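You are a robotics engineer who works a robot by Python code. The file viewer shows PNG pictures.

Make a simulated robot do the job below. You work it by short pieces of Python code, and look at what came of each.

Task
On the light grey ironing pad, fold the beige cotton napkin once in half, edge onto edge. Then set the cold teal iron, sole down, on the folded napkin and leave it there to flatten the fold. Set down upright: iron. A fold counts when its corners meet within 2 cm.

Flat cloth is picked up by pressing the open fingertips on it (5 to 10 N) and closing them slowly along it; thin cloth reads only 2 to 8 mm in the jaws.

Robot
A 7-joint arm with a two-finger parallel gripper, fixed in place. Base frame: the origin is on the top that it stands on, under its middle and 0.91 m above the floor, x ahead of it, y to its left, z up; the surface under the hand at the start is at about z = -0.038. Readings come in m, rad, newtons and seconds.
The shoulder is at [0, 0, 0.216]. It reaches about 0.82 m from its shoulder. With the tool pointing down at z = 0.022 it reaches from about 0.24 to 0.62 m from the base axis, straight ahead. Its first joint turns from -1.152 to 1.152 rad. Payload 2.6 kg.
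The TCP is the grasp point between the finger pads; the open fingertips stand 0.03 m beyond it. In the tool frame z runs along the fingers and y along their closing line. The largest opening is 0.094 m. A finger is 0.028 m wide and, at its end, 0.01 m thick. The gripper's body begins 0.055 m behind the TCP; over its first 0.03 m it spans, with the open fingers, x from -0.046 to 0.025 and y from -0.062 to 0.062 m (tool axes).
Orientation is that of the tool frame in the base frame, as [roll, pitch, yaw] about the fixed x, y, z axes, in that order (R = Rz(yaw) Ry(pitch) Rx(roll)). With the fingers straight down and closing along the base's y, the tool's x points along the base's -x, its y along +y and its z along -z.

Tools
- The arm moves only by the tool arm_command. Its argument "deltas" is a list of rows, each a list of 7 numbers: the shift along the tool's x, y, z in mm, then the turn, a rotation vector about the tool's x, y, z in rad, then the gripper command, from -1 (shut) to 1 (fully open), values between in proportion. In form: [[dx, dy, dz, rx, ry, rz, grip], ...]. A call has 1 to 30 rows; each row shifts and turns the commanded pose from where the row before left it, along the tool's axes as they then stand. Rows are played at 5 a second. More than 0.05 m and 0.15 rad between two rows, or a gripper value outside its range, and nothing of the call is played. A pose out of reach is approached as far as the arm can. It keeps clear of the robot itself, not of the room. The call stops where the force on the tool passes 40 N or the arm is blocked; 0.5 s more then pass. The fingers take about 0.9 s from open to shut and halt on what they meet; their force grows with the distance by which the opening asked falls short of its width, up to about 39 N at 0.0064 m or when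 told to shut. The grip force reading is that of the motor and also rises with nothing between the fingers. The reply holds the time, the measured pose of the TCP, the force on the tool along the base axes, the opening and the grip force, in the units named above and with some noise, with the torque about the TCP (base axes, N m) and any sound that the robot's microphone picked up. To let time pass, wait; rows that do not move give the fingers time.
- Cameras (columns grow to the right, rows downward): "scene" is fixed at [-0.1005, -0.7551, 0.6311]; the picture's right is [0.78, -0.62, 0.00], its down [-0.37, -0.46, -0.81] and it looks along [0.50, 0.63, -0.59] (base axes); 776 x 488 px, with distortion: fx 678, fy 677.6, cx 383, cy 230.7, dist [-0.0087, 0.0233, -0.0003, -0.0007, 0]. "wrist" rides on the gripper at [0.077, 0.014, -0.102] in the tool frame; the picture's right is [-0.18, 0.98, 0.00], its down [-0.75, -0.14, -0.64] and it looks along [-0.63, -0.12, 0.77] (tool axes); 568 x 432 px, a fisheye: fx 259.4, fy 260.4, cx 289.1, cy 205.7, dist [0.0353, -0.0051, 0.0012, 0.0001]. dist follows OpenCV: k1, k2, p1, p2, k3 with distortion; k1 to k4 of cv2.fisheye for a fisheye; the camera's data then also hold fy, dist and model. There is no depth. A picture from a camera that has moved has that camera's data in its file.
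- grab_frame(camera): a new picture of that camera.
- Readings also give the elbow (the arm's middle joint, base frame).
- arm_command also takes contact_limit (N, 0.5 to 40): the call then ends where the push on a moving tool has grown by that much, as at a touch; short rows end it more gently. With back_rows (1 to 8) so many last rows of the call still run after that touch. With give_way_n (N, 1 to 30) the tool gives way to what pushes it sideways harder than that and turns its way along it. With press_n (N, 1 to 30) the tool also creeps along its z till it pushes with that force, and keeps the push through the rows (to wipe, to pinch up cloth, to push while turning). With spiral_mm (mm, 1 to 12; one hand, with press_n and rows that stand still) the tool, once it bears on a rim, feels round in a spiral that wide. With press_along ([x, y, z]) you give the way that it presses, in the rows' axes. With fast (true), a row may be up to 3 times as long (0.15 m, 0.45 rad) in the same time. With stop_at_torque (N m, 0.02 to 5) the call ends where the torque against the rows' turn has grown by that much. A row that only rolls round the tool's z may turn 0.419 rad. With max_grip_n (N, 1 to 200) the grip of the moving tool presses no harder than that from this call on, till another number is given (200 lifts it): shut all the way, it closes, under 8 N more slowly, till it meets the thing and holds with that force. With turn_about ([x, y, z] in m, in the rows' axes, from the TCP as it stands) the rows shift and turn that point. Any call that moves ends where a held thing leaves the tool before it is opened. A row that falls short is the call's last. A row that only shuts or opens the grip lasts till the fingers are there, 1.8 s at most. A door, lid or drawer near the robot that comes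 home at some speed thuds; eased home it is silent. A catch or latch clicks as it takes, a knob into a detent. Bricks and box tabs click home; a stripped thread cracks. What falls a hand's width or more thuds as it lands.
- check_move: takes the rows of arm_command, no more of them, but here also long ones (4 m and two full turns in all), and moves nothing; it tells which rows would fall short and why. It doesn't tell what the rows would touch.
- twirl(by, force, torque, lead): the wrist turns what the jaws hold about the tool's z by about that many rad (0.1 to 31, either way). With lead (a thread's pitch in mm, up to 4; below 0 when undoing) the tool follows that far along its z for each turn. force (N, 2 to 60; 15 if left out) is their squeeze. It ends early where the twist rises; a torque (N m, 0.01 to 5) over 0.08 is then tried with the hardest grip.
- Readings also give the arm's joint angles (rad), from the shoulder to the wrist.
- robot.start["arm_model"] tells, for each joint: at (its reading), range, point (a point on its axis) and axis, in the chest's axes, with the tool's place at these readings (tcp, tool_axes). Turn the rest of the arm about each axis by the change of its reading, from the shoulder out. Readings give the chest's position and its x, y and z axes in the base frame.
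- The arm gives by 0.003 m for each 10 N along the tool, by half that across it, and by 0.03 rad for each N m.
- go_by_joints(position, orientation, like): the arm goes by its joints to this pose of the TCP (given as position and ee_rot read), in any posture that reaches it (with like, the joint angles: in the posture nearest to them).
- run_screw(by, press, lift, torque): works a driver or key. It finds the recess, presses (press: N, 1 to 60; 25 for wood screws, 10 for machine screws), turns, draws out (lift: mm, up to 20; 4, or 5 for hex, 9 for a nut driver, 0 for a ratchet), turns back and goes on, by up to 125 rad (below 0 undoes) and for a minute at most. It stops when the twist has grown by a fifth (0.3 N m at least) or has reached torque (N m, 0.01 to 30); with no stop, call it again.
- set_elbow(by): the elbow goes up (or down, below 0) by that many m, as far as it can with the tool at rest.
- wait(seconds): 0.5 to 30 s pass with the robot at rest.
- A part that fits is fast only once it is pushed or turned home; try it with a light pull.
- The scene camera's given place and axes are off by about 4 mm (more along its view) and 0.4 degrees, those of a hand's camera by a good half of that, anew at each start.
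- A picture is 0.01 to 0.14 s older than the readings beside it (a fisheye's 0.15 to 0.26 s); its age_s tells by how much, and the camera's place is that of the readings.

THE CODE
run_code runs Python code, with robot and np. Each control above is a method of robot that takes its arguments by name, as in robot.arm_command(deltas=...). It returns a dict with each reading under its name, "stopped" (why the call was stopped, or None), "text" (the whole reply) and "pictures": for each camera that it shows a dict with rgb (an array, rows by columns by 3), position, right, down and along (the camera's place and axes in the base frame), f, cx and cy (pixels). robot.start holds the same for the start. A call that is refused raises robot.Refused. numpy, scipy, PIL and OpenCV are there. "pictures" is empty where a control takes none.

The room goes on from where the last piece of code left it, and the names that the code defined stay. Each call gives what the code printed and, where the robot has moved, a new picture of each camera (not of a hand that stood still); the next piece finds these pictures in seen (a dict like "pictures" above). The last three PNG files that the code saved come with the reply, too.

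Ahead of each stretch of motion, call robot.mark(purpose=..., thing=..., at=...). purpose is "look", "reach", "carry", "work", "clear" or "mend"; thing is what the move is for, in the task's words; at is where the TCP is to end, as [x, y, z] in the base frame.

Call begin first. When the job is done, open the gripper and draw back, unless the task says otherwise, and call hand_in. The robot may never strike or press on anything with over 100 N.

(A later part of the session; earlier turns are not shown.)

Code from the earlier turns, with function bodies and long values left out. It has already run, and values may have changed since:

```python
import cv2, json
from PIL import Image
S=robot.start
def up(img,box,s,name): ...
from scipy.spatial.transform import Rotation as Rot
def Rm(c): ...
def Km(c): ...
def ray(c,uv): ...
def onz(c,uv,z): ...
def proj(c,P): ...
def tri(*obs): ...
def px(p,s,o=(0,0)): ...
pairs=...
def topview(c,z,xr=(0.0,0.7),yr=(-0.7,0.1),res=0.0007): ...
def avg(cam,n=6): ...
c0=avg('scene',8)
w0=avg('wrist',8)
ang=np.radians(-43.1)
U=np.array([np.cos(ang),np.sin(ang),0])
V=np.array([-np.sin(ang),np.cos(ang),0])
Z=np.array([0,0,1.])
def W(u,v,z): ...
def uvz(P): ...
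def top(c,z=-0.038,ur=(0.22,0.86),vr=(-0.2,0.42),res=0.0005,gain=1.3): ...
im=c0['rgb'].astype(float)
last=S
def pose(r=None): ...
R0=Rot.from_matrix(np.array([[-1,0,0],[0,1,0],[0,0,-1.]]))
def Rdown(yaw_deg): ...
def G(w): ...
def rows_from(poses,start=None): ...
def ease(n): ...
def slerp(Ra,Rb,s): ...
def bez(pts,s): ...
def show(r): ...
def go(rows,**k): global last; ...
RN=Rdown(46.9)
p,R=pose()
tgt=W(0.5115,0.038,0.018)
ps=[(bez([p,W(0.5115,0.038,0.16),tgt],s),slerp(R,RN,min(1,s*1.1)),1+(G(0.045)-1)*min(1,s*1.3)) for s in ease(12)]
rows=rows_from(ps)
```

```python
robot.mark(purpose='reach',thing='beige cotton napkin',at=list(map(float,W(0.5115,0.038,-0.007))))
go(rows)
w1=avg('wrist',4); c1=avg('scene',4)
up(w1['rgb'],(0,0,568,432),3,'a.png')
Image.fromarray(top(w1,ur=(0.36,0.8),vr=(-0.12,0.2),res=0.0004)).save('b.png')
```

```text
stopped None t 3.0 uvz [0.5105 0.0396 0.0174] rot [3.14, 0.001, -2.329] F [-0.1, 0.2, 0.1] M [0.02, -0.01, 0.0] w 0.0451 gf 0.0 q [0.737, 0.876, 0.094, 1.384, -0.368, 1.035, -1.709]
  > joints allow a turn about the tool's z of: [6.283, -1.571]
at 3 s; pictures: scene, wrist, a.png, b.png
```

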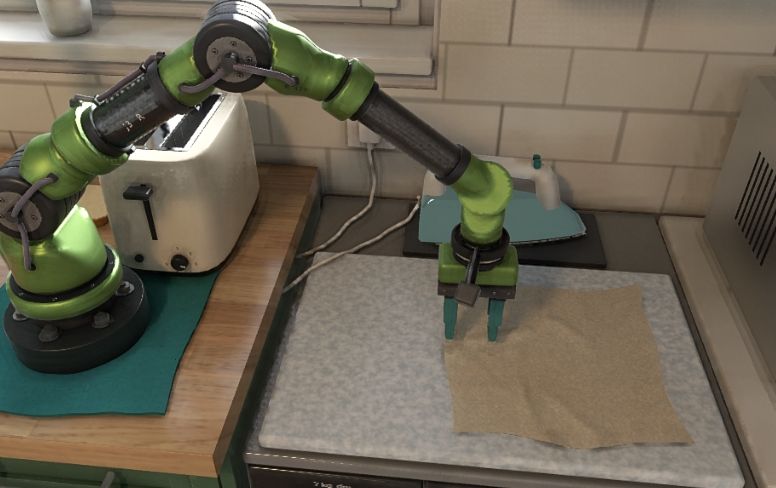

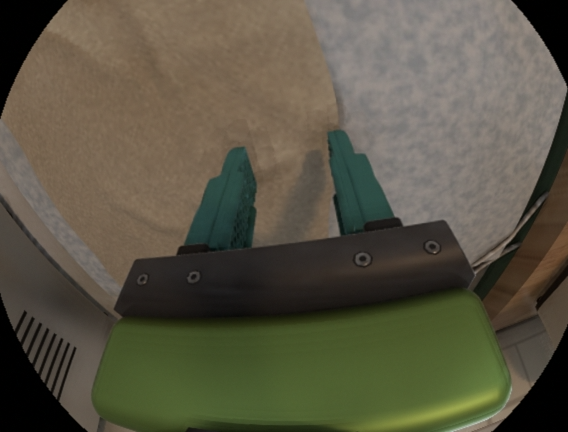

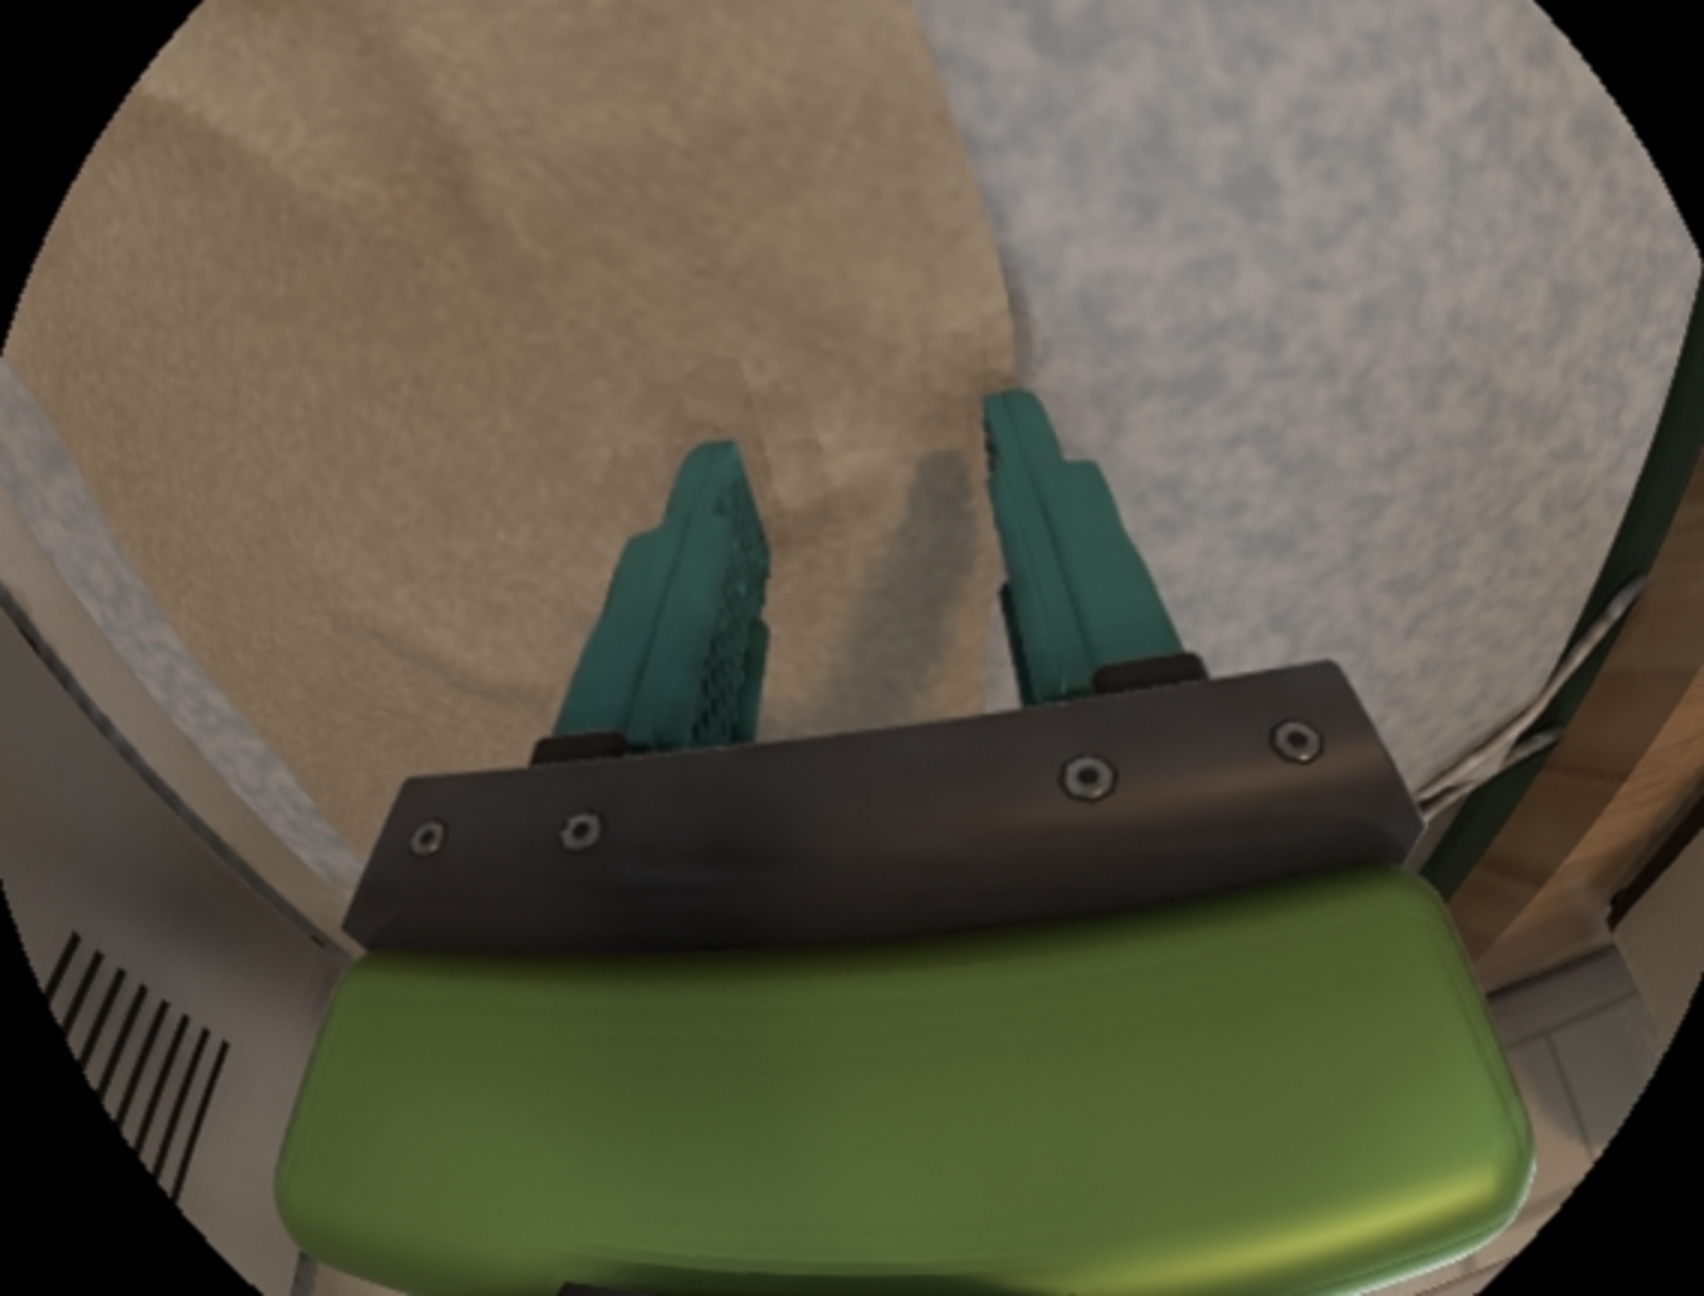

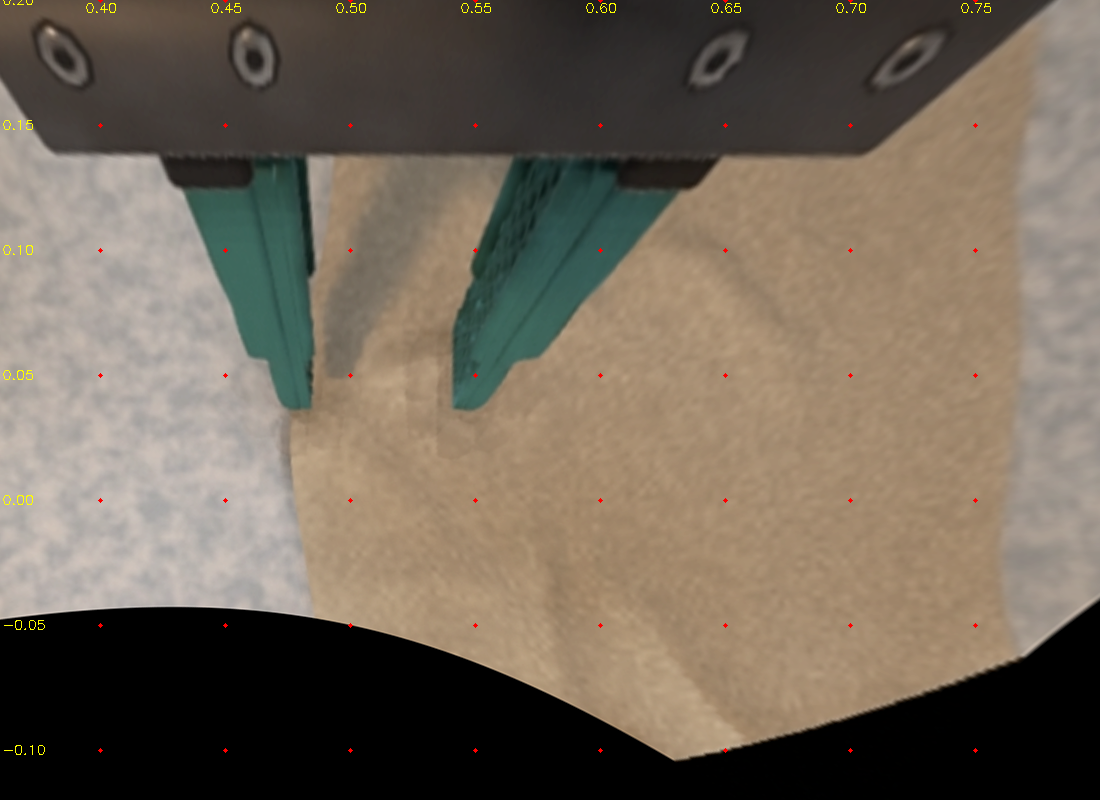

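```python
g=G(0.045)
go([[0,0,8,0,0,0,g],[0,0,7,0,0,0,g]]+[[0,0,3,0,0,0,g]]*6,contact_limit=3)
if last['stopped']:
    robot.mark(purpose='work',thing='beige cotton napkin',at=list(map(float,last['position'])))
    go([[0,0,0,0,0,0,g]]*4+[[0,0,0,0,0,0,G(w)] for w in np.linspace(0.045,0,9)[1:]]+[[0,0,0,0,0,0,-1]]*2,press_n=7)
w2=avg('wrist',4); c2=avg('scene',4)
up(w2['rgb'],(140,20,440,260),5,'a.png'); up(c2['rgb'],(400,255,720,465),4,'b.png')
```

```text
stopped stopped in row 8: the force on the tool changed by as much as was asked; the commanded pose now lies on the row's line, as far along as the tool got t 5.3 uvz [ 0.5118  0.0374 -0.007 ] rot [3.14, 0.001, -2.329] F [-0.5, -0.5, 1.4] M [0.01, 0.03, 0.02] w 0.0451 gf 0.1 q [0.737, 0.927, 0.093, 1.381, -0.36, 0.981, -1.689]
  > joints allow a turn about the tool's z of: [5.934, -1.571]
  > stopped in row 8: the force on the tool changed by as much as was asked; the commanded pose now lies on the row's line, as far along as the tool got
stopped None t 9.0 uvz [ 0.5119  0.0379 -0.0066] rot [-3.134, 0.005, -2.325] F [1.1, 0.3, 8.0] M [0.04, 0.01, -0.04] w 0.0016 gf 38.6 q [0.738, 0.925, 0.096, 1.384, -0.358, 0.967, -1.689]
  > mean force: [-0.92, 0.53, 6.79]
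  > joints allow a turn about the tool's z of: [5.76, -1.571]
at 9 s; pictures: scene, wrist, a.png, b.png
```

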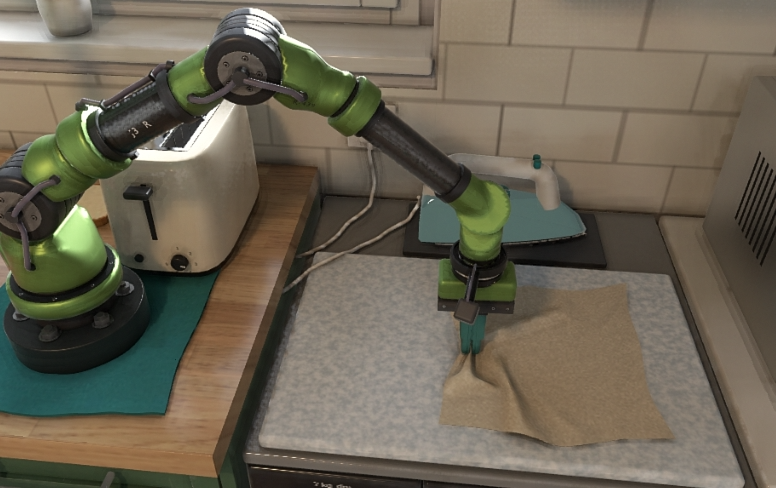

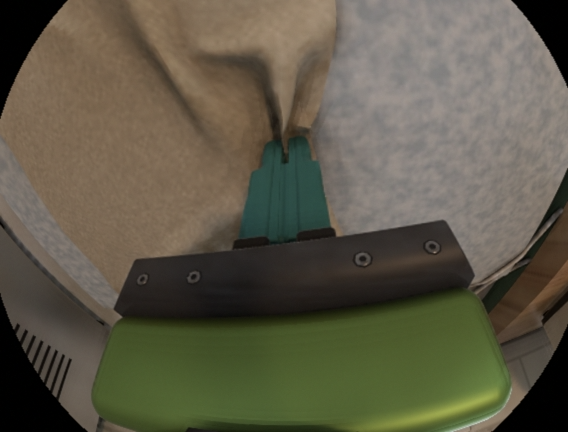

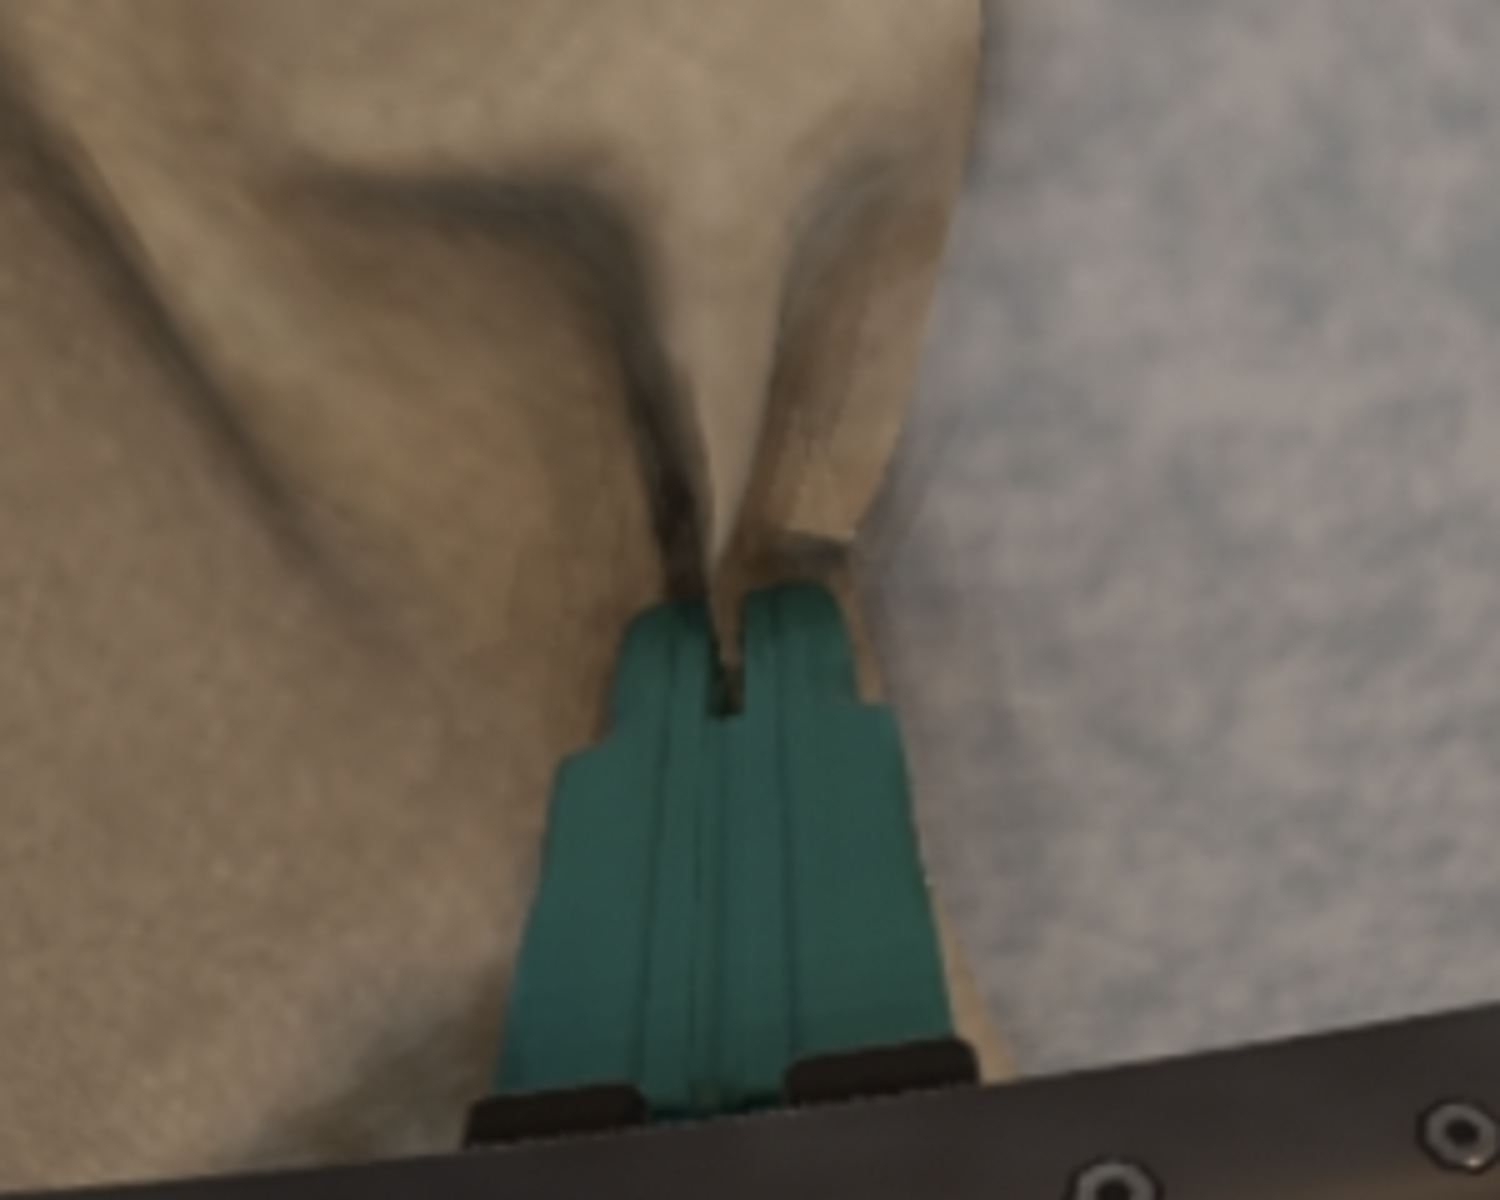

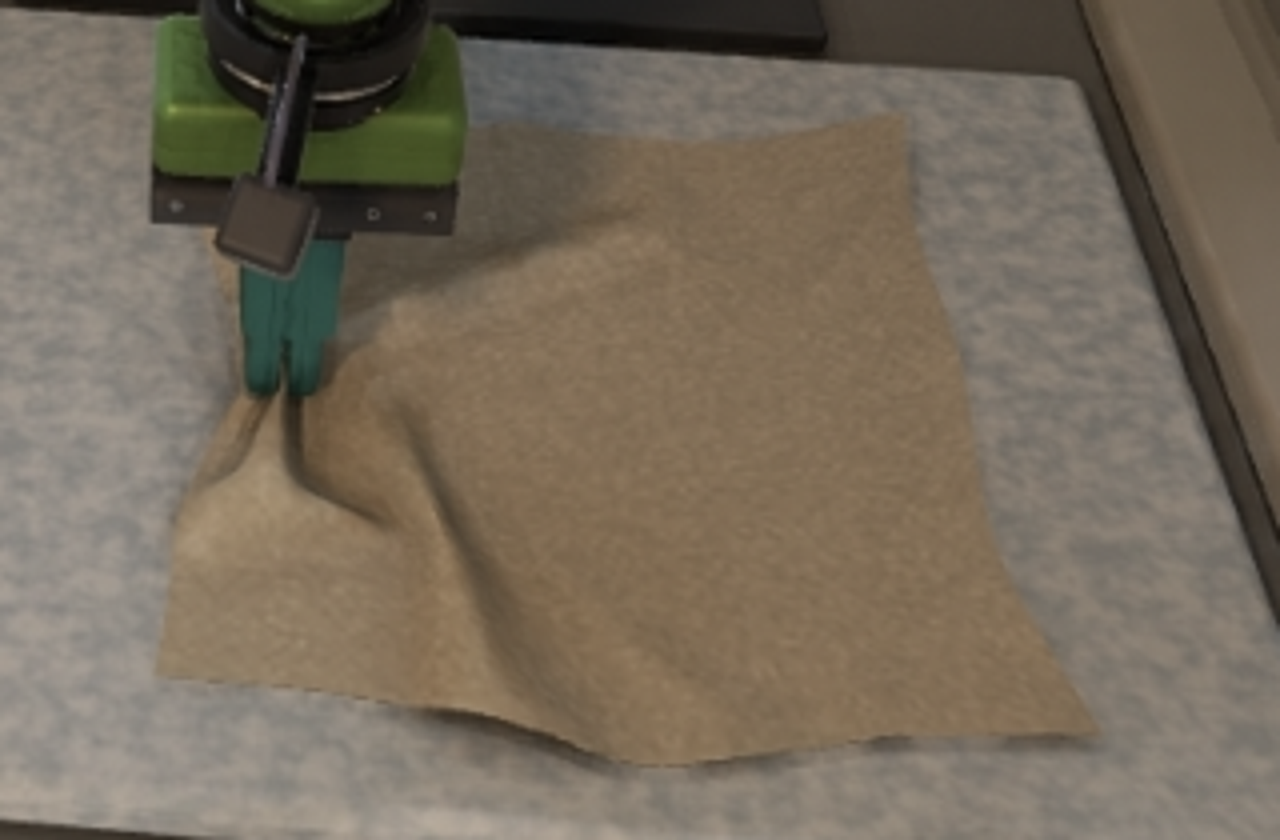

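```python
p,R=pose(); tgt=W(0.358,0.038,0.008)
robot.mark(purpose='carry',thing='beige cotton napkin',at=list(map(float,tgt)))
ps=[(p+Z*0.005,RN,-1)]+[(bez([p+Z*0.005,W(0.5119,0.038,0.008),W(0.43,0.038,0.008),tgt],s),RN,-1) for s in ease(12)]
go(rows_from(ps))
w3=avg('wrist',4); c3=avg('scene',4)
up(c3['rgb'],(270,245,640,465),4,'a.png'); Image.fromarray(top(c3,ur=(0.22,0.72),vr=(-0.17,0.25))).save('b.png'); up(w3['rgb'],(0,0,568,330),3,'c.png')
```

```text
stopped None t 12.1 uvz [0.3558 0.0391 0.0062] rot [3.13, -0.003, -2.325] F [-0.3, -0.9, -0.2] M [-0.01, -0.02, 0.01] w 0.0016 gf 39.4 q [0.733, 0.559, 0.105, 2.086, -0.271, 0.597, -1.51]
  > joints allow a turn about the tool's z of: [6.283, -1.745]
at 12 s; pictures: scene, wrist, a.png, b.png, c.png
```

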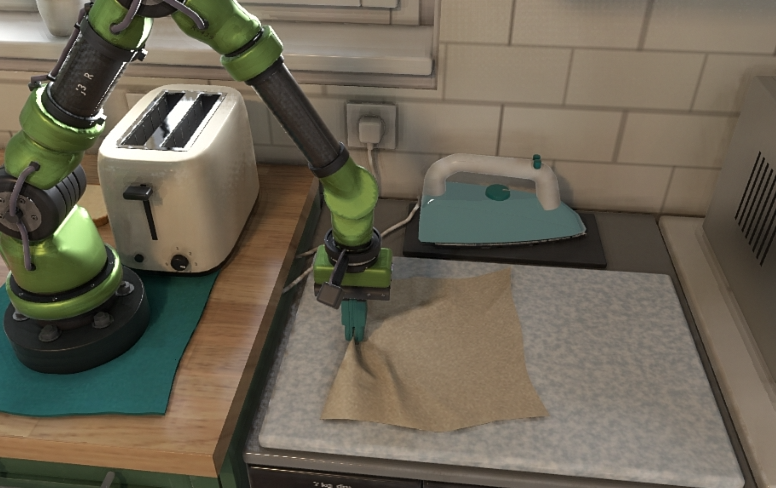

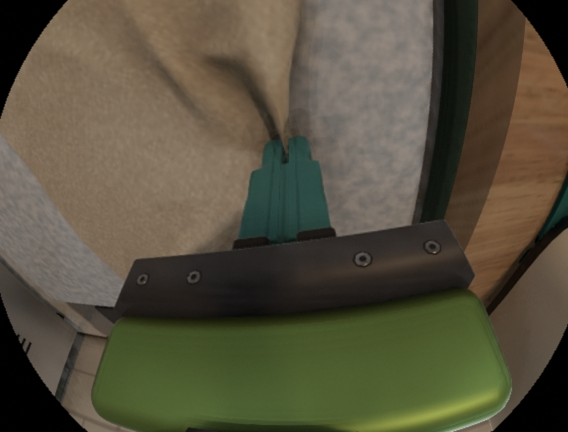

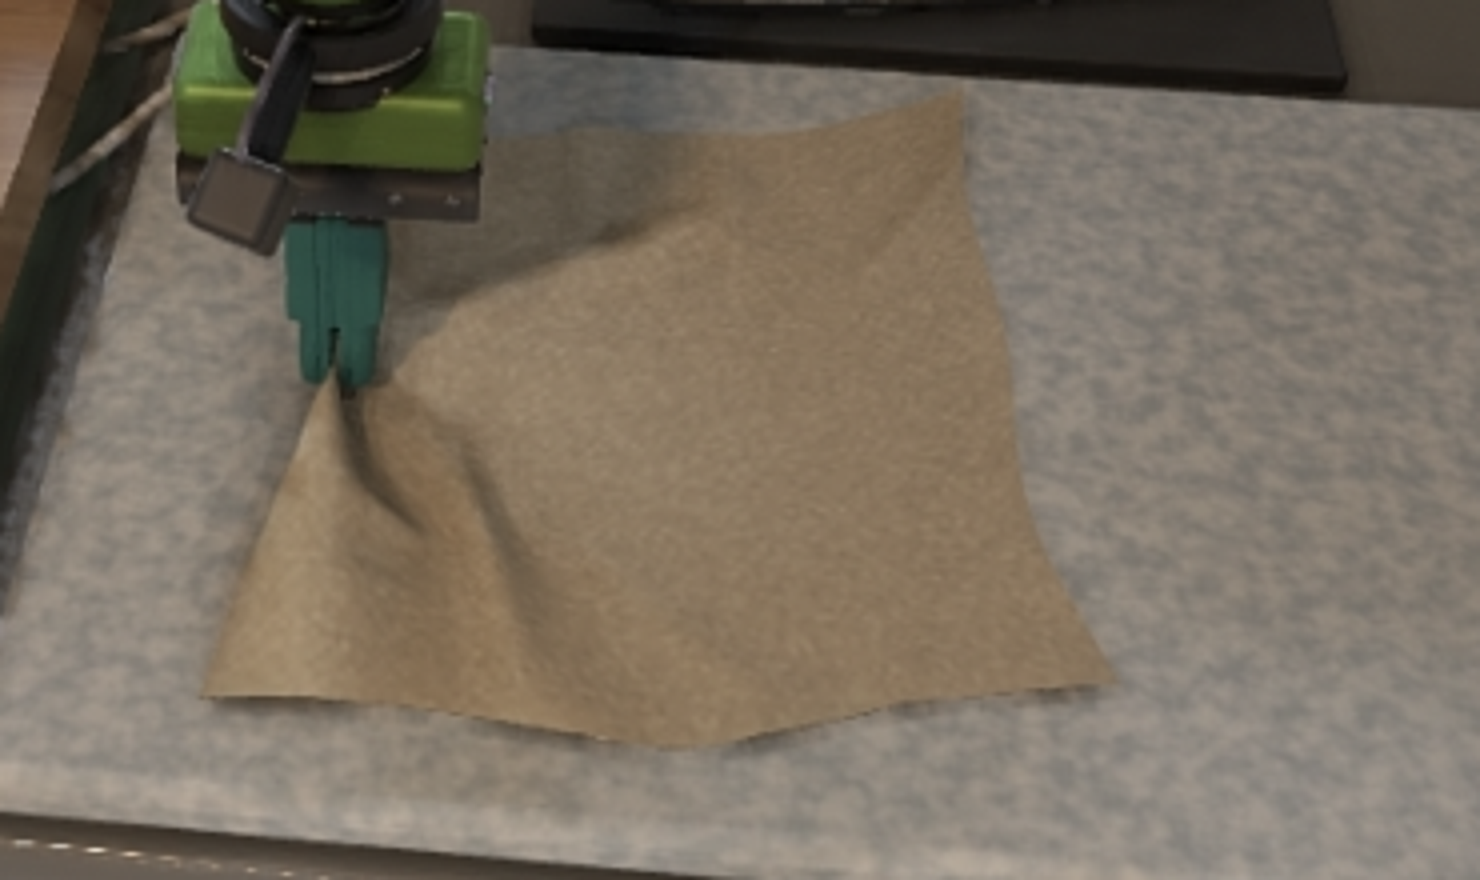

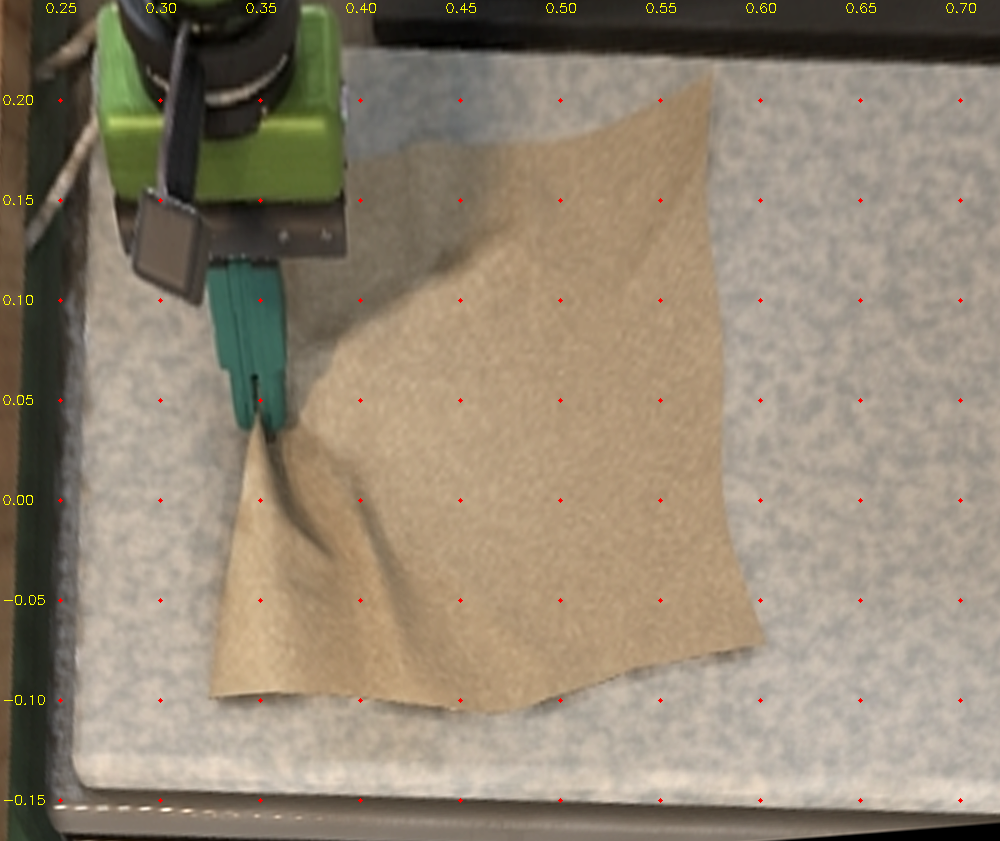

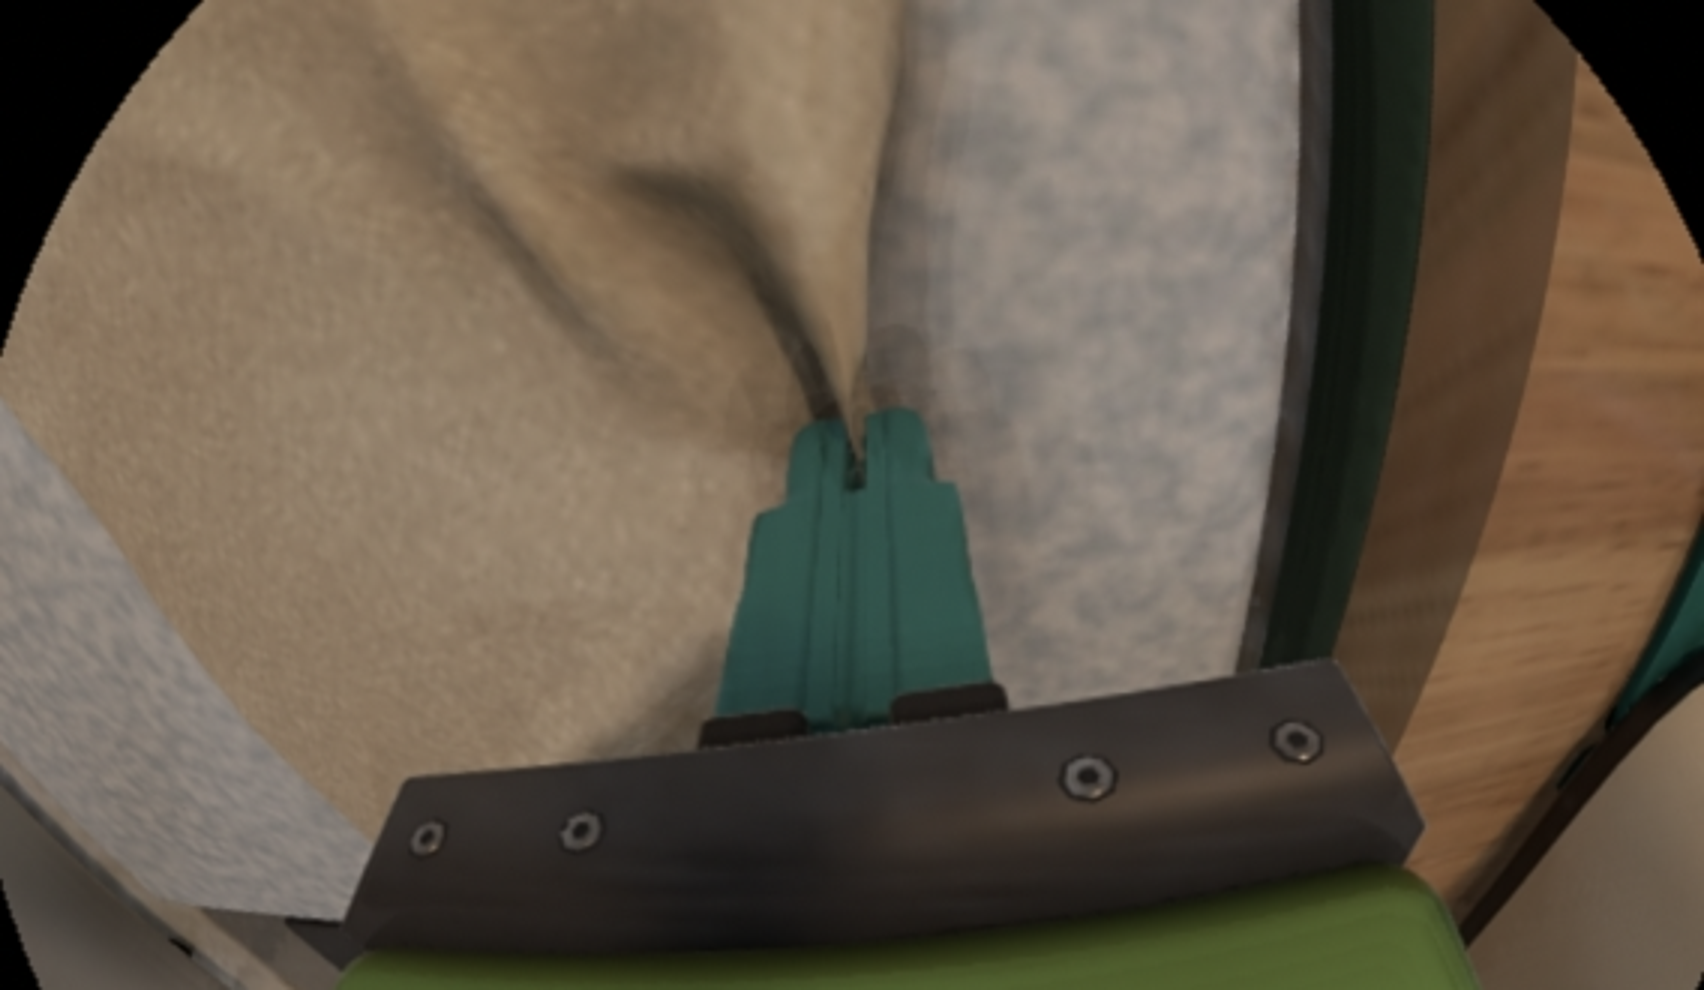

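```python
import scipy.sparse as sp, time
Bc=uvz(onz(c3,px((962,90),4,(270,245)),-0.037)); Cc=uvz(onz(c3,px((1116,683),4,(270,245)),-0.037)); Dc=uvz(onz(c3,px((201,695),4,(270,245)),-0.037))
print(Bc,Cc,Dc)
class Cloth:
    def __init__(s,N=13,L=0.283,Lg=0.02,mu=0.6,kd=1.0,alt=True):
        s.N=N;h=L/(N-1);s.h=h;s.mu=mu
        I,J=np.meshgrid(range(N),range(N),indexing='ij');s.x=np.c_[I.ravel()*h,J.ravel()*h-L/2,np.zeros(N*N)]
        id=lambda i,j:i*N+j;T=[]
        for i in range(N-1):
            for j in range(N-1):
                if alt and (i+j)%2: T+=[(id(i,j),id(i+1,j),id(i,j+1)),(id(i+1,j),id(i+1,j+1),id(i,j+1))]
                else: T+=[(id(i,j),id(i+1,j),id(i+1,j+1)),(id(i,j),id(i+1,j+1),id(i,j+1))]
        s.T=np.array(T);E={}
        for t in T:
            for a in range(3): E.setdefault(tuple(sorted((t[a],t[(a+1)%3]))),[]).append(t[(a+2)%3])
        s.E=np.array(list(E));n=len(E)
        s.D=sp.csr_matrix((np.r_[np.ones(n),-np.ones(n)],(np.r_[range(n),range(n)],np.r_[s.E[:,0],s.E[:,1]])),shape=(n,N*N));s.Dt=s.D.T.tocsr()
        s.l0=np.linalg.norm(s.D@s.x,axis=1);s.k=np.where(s.l0>h*1.1,kd,1.0)*6e5
        Q=np.zeros((N*N,N*N));cot=lambda a,b:a@b/np.linalg.norm(np.cross(a,b))
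        for (a,b),o in E.items():
            if len(o)==2:
                x0,x1,x2,x3=s.x[[a,b,o[0],o[1]]];e0,e1,e2,e3,e4=x1-x0,x2-x0,x3-x0,x2-x1,x3-x1
                c01,c02,c03,c04=cot(e0,e1),cot(e0,e2),cot(-e0,e3),cot(-e0,e4)
                K=np.array([c03+c04,c01+c02,-c01-c03,-c02-c04]);ix=[a,b,*o];Q[np.ix_(ix,ix)]+=np.outer(K,K)/(h*h)
        s.Q=sp.csr_matrix(Q*Lg**3*9.81/(h*h));s.v=np.zeros_like(s.x)
    def run(s,pin,fn,T,dt=5e-4):
        n=int(T/dt);x,v=s.x,s.v
        for it in range(n):
            d=s.D@x;l=np.sqrt((d*d).sum(1));u=d/l[:,None];dv=((s.D@v)*u).sum(1)
            a=-s.Dt@(u*(s.k*(l-s.l0)+40*dv)[:,None])-s.Q@(x+0.004*v)-4*v;a[:,2]-=9.81
            v+=a*dt
            jn=np.maximum(0,-(x[:,2]/dt+v[:,2]));v[:,2]+=jn
            vt=np.hypot(v[:,0],v[:,1])+1e-12;v[:,:2]*=np.maximum(0,1-s.mu*jn/vt)[:,None]
            if len(pin): v[pin]=(fn((it+1)/n)-x[pin])/dt
            x+=v*dt
    def draw(s,sz=330):
        im=np.full((sz,sz*2,3),220,np.uint8)
        for off,(ax,ay,az) in enumerate([((1,0,0),(0,1,0),(0,0,1)),((1,0,0),(0,.5,.87),(0,-.87,.5))]):
            P=np.c_[(s.x@ax+0.05)*sz/0.38+off*sz,sz*(0.5+0.15*off)-s.x@ay*sz/0.38];dep=(s.x@az+1e-3*(0.3-np.arange(s.N**2)//s.N*s.h))[s.T].mean(1)
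            for t in s.T[np.argsort(dep)]:
                n=np.cross(s.x[t[1]]-s.x[t[0]],s.x[t[2]]-s.x[t[0]]);n/=np.linalg.norm(n);f=n@az
                col=np.array((200,160,110) if f>0 else (110,150,210))*(0.5+0.5*abs(n@np.array([.3,-.3,.9])))
                cv2.fillConvexPoly(im,P[t].astype(np.int32),tuple(map(int,col)))
        return im
import copy
def pinched(Lg,N=13,kd=1.0,alt=True):
    c=Cloth(N,Lg=Lg,kd=kd,alt=alt);m=N//2;pin=[m,N+m,2*N+m];h=c.h
    c.run(pin,lambda t:np.array([[h-h*np.cos(t*1.5),0,0],[h,0,h*np.sin(t*1.5)],[h+h*np.cos(t*1.5),0,0]]),0.6)
    x0=c.x[pin].copy();c.run(pin,lambda t:x0+[0,0,0.013*t],0.3);return c,pin
def follow(c,pin,path,T,tilt=0):
    x0=c.x[pin].copy();b=(x0[0]+x0[2])/2
    def fn(t):
        s=0.5-0.5*np.cos(np.pi*t);a=tilt*s;ca,sa=np.cos(a),np.sin(a)
        q=bez(path,s);return (x0-b)@np.array([[ca,0,-sa],[0,1,0],[sa,0,ca]])+[q[0],0,q[1]]
    c.run(pin,fn,T)
t0=time.time();ims=[]
for Lg in (0.015,0.025,0.04):
    c,pin=pinched(Lg);a=c.draw();h=c.h
    follow(c,pin,[(h,0.013),(h+0.02,0.085),(0.125,0.085)],1.0);b=c.draw()
    follow(c,pin,[(0.125,0.085),(0.21,0.085),(0.225,0.015)],1.0);ims.append(np.hstack([a,b,c.draw()]))
print(time.time()-t0);Image.fromarray(np.vstack(ims)).save('a.png')
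```

```text
[ 0.5757  0.2113 -0.037 ] [ 0.6019 -0.0728 -0.037 ] [ 0.3249 -0.0989 -0.037 ]
5.308119058609009
at 12 s; pictures: a.png
```

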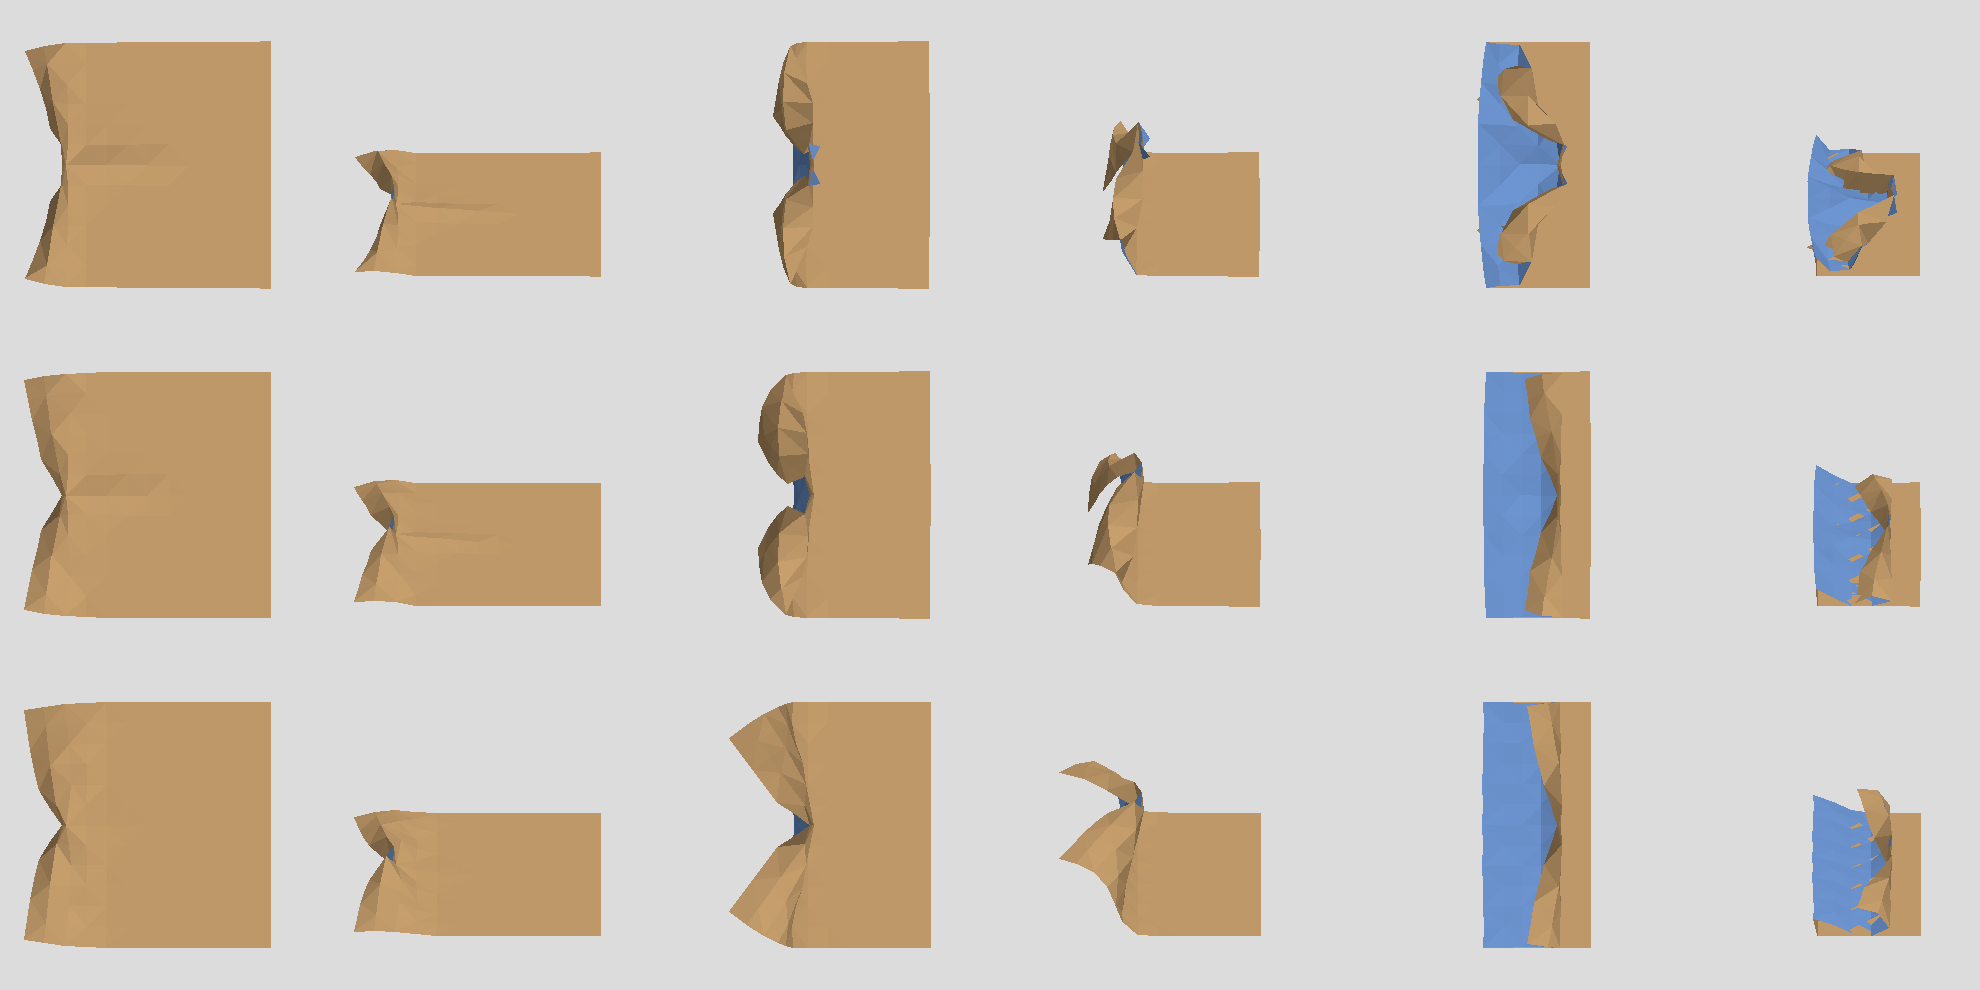

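```python
def err(c):
    N=c.N; return np.r_[(c.x[0]-c.x[N*(N-1)])[:2],(c.x[N-1]-c.x[N*N-1])[:2],c.x[N*(N-1)+N//2][0]]
t0=time.time();ims=[]
for Lg in (0.016,0.02,0.025,0.032):
    c0_,pin=pinched(Lg);h=c0_.h;row=[]
    for nm,path,T,tilt in [('low',[(h,.013),(0.08,.05),(0.16,.05),(0.235,.015)],2.0,0),
                      ('mid',[(h,.013),(0.04,.11),(0.22,.11),(0.235,.015)],2.0,0),
                      ('mid15',[(h,.013),(0.04,.11),(0.22,.11),(0.235,.015)],2.0,0.26),
                      ('mid45',[(h,.013),(0.04,.11),(0.22,.11),(0.235,.015)],2.0,0.8),
                      ('high',[(h,.013),(0.08,.2),(0.22,.2),(0.235,.015)],2.0,0),
                      ('rel hi',[(h,.013),(0.04,.11),(0.19,.11),(0.225,.05)],2.0,0.26)]:
        c=copy.deepcopy(c0_);follow(c,pin,path,T,tilt);a=c.draw()[:,330:];c.run([],None,0.8)
        print(Lg,nm,np.round(err(c)*1000));row.append(np.vstack([a[100:],c.draw()[:,:330]]))
    ims.append(np.hstack(row))
print(time.time()-t0);Image.fromarray(np.vstack(ims[:2])).save('a.png');Image.fromarray(np.vstack(ims[2:])).save('b.png')
```

```text
0.016 low [-104.   15. -104.  -15.  283.]
0.016 mid [-99.  25. -99. -25. 263.]
0.016 mid15 [-100.   53. -100.  -53.  262.]
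0.016 mid45 [-90.  66. -90. -66. 262.]
0.016 high [ -15.  147.  -15. -147.  249.]
0.016 rel hi [-56.  36. -56. -36. 262.]
0.02 low [-93.   6. -93.  -6. 283.]
0.02 mid [-72.   9. -72.  -9. 261.]
0.02 mid15 [-72.   8. -72.  -8. 261.]
0.02 mid45 [-72.  36. -72. -36. 261.]
0.02 high [ -60.  180.  -60. -180.  250.]
0.02 rel hi [-57.   5. -57.  -5. 261.]
0.025 low [-94.  -0. -94.   0. 284.]
0.025 mid [-60.   0. -60.  -0. 261.]
0.025 mid15 [-94.   0. -94.  -0. 261.]
0.025 mid45 [-12.   0. -12.  -0. 261.]
0.025 high [ -94.  141.  -94. -141.  252.]
0.025 rel hi [-95.   5. -95.  -5. 262.]
0.032 low [ -0.  -0.  -0.   0. 284.]
0.032 mid [-95.  -0. -95.   0. 261.]
0.032 mid15 [-47.   0. -47.  -0. 261.]
0.032 mid45 [ 33.   0.  33.  -0. 261.]
0.032 high [-47.  -0. -47.   0. 258.]
0.032 rel hi [-94.   0. -94.  -0. 262.]
55.53656816482544
at 12 s; pictures: a.png, b.png
```

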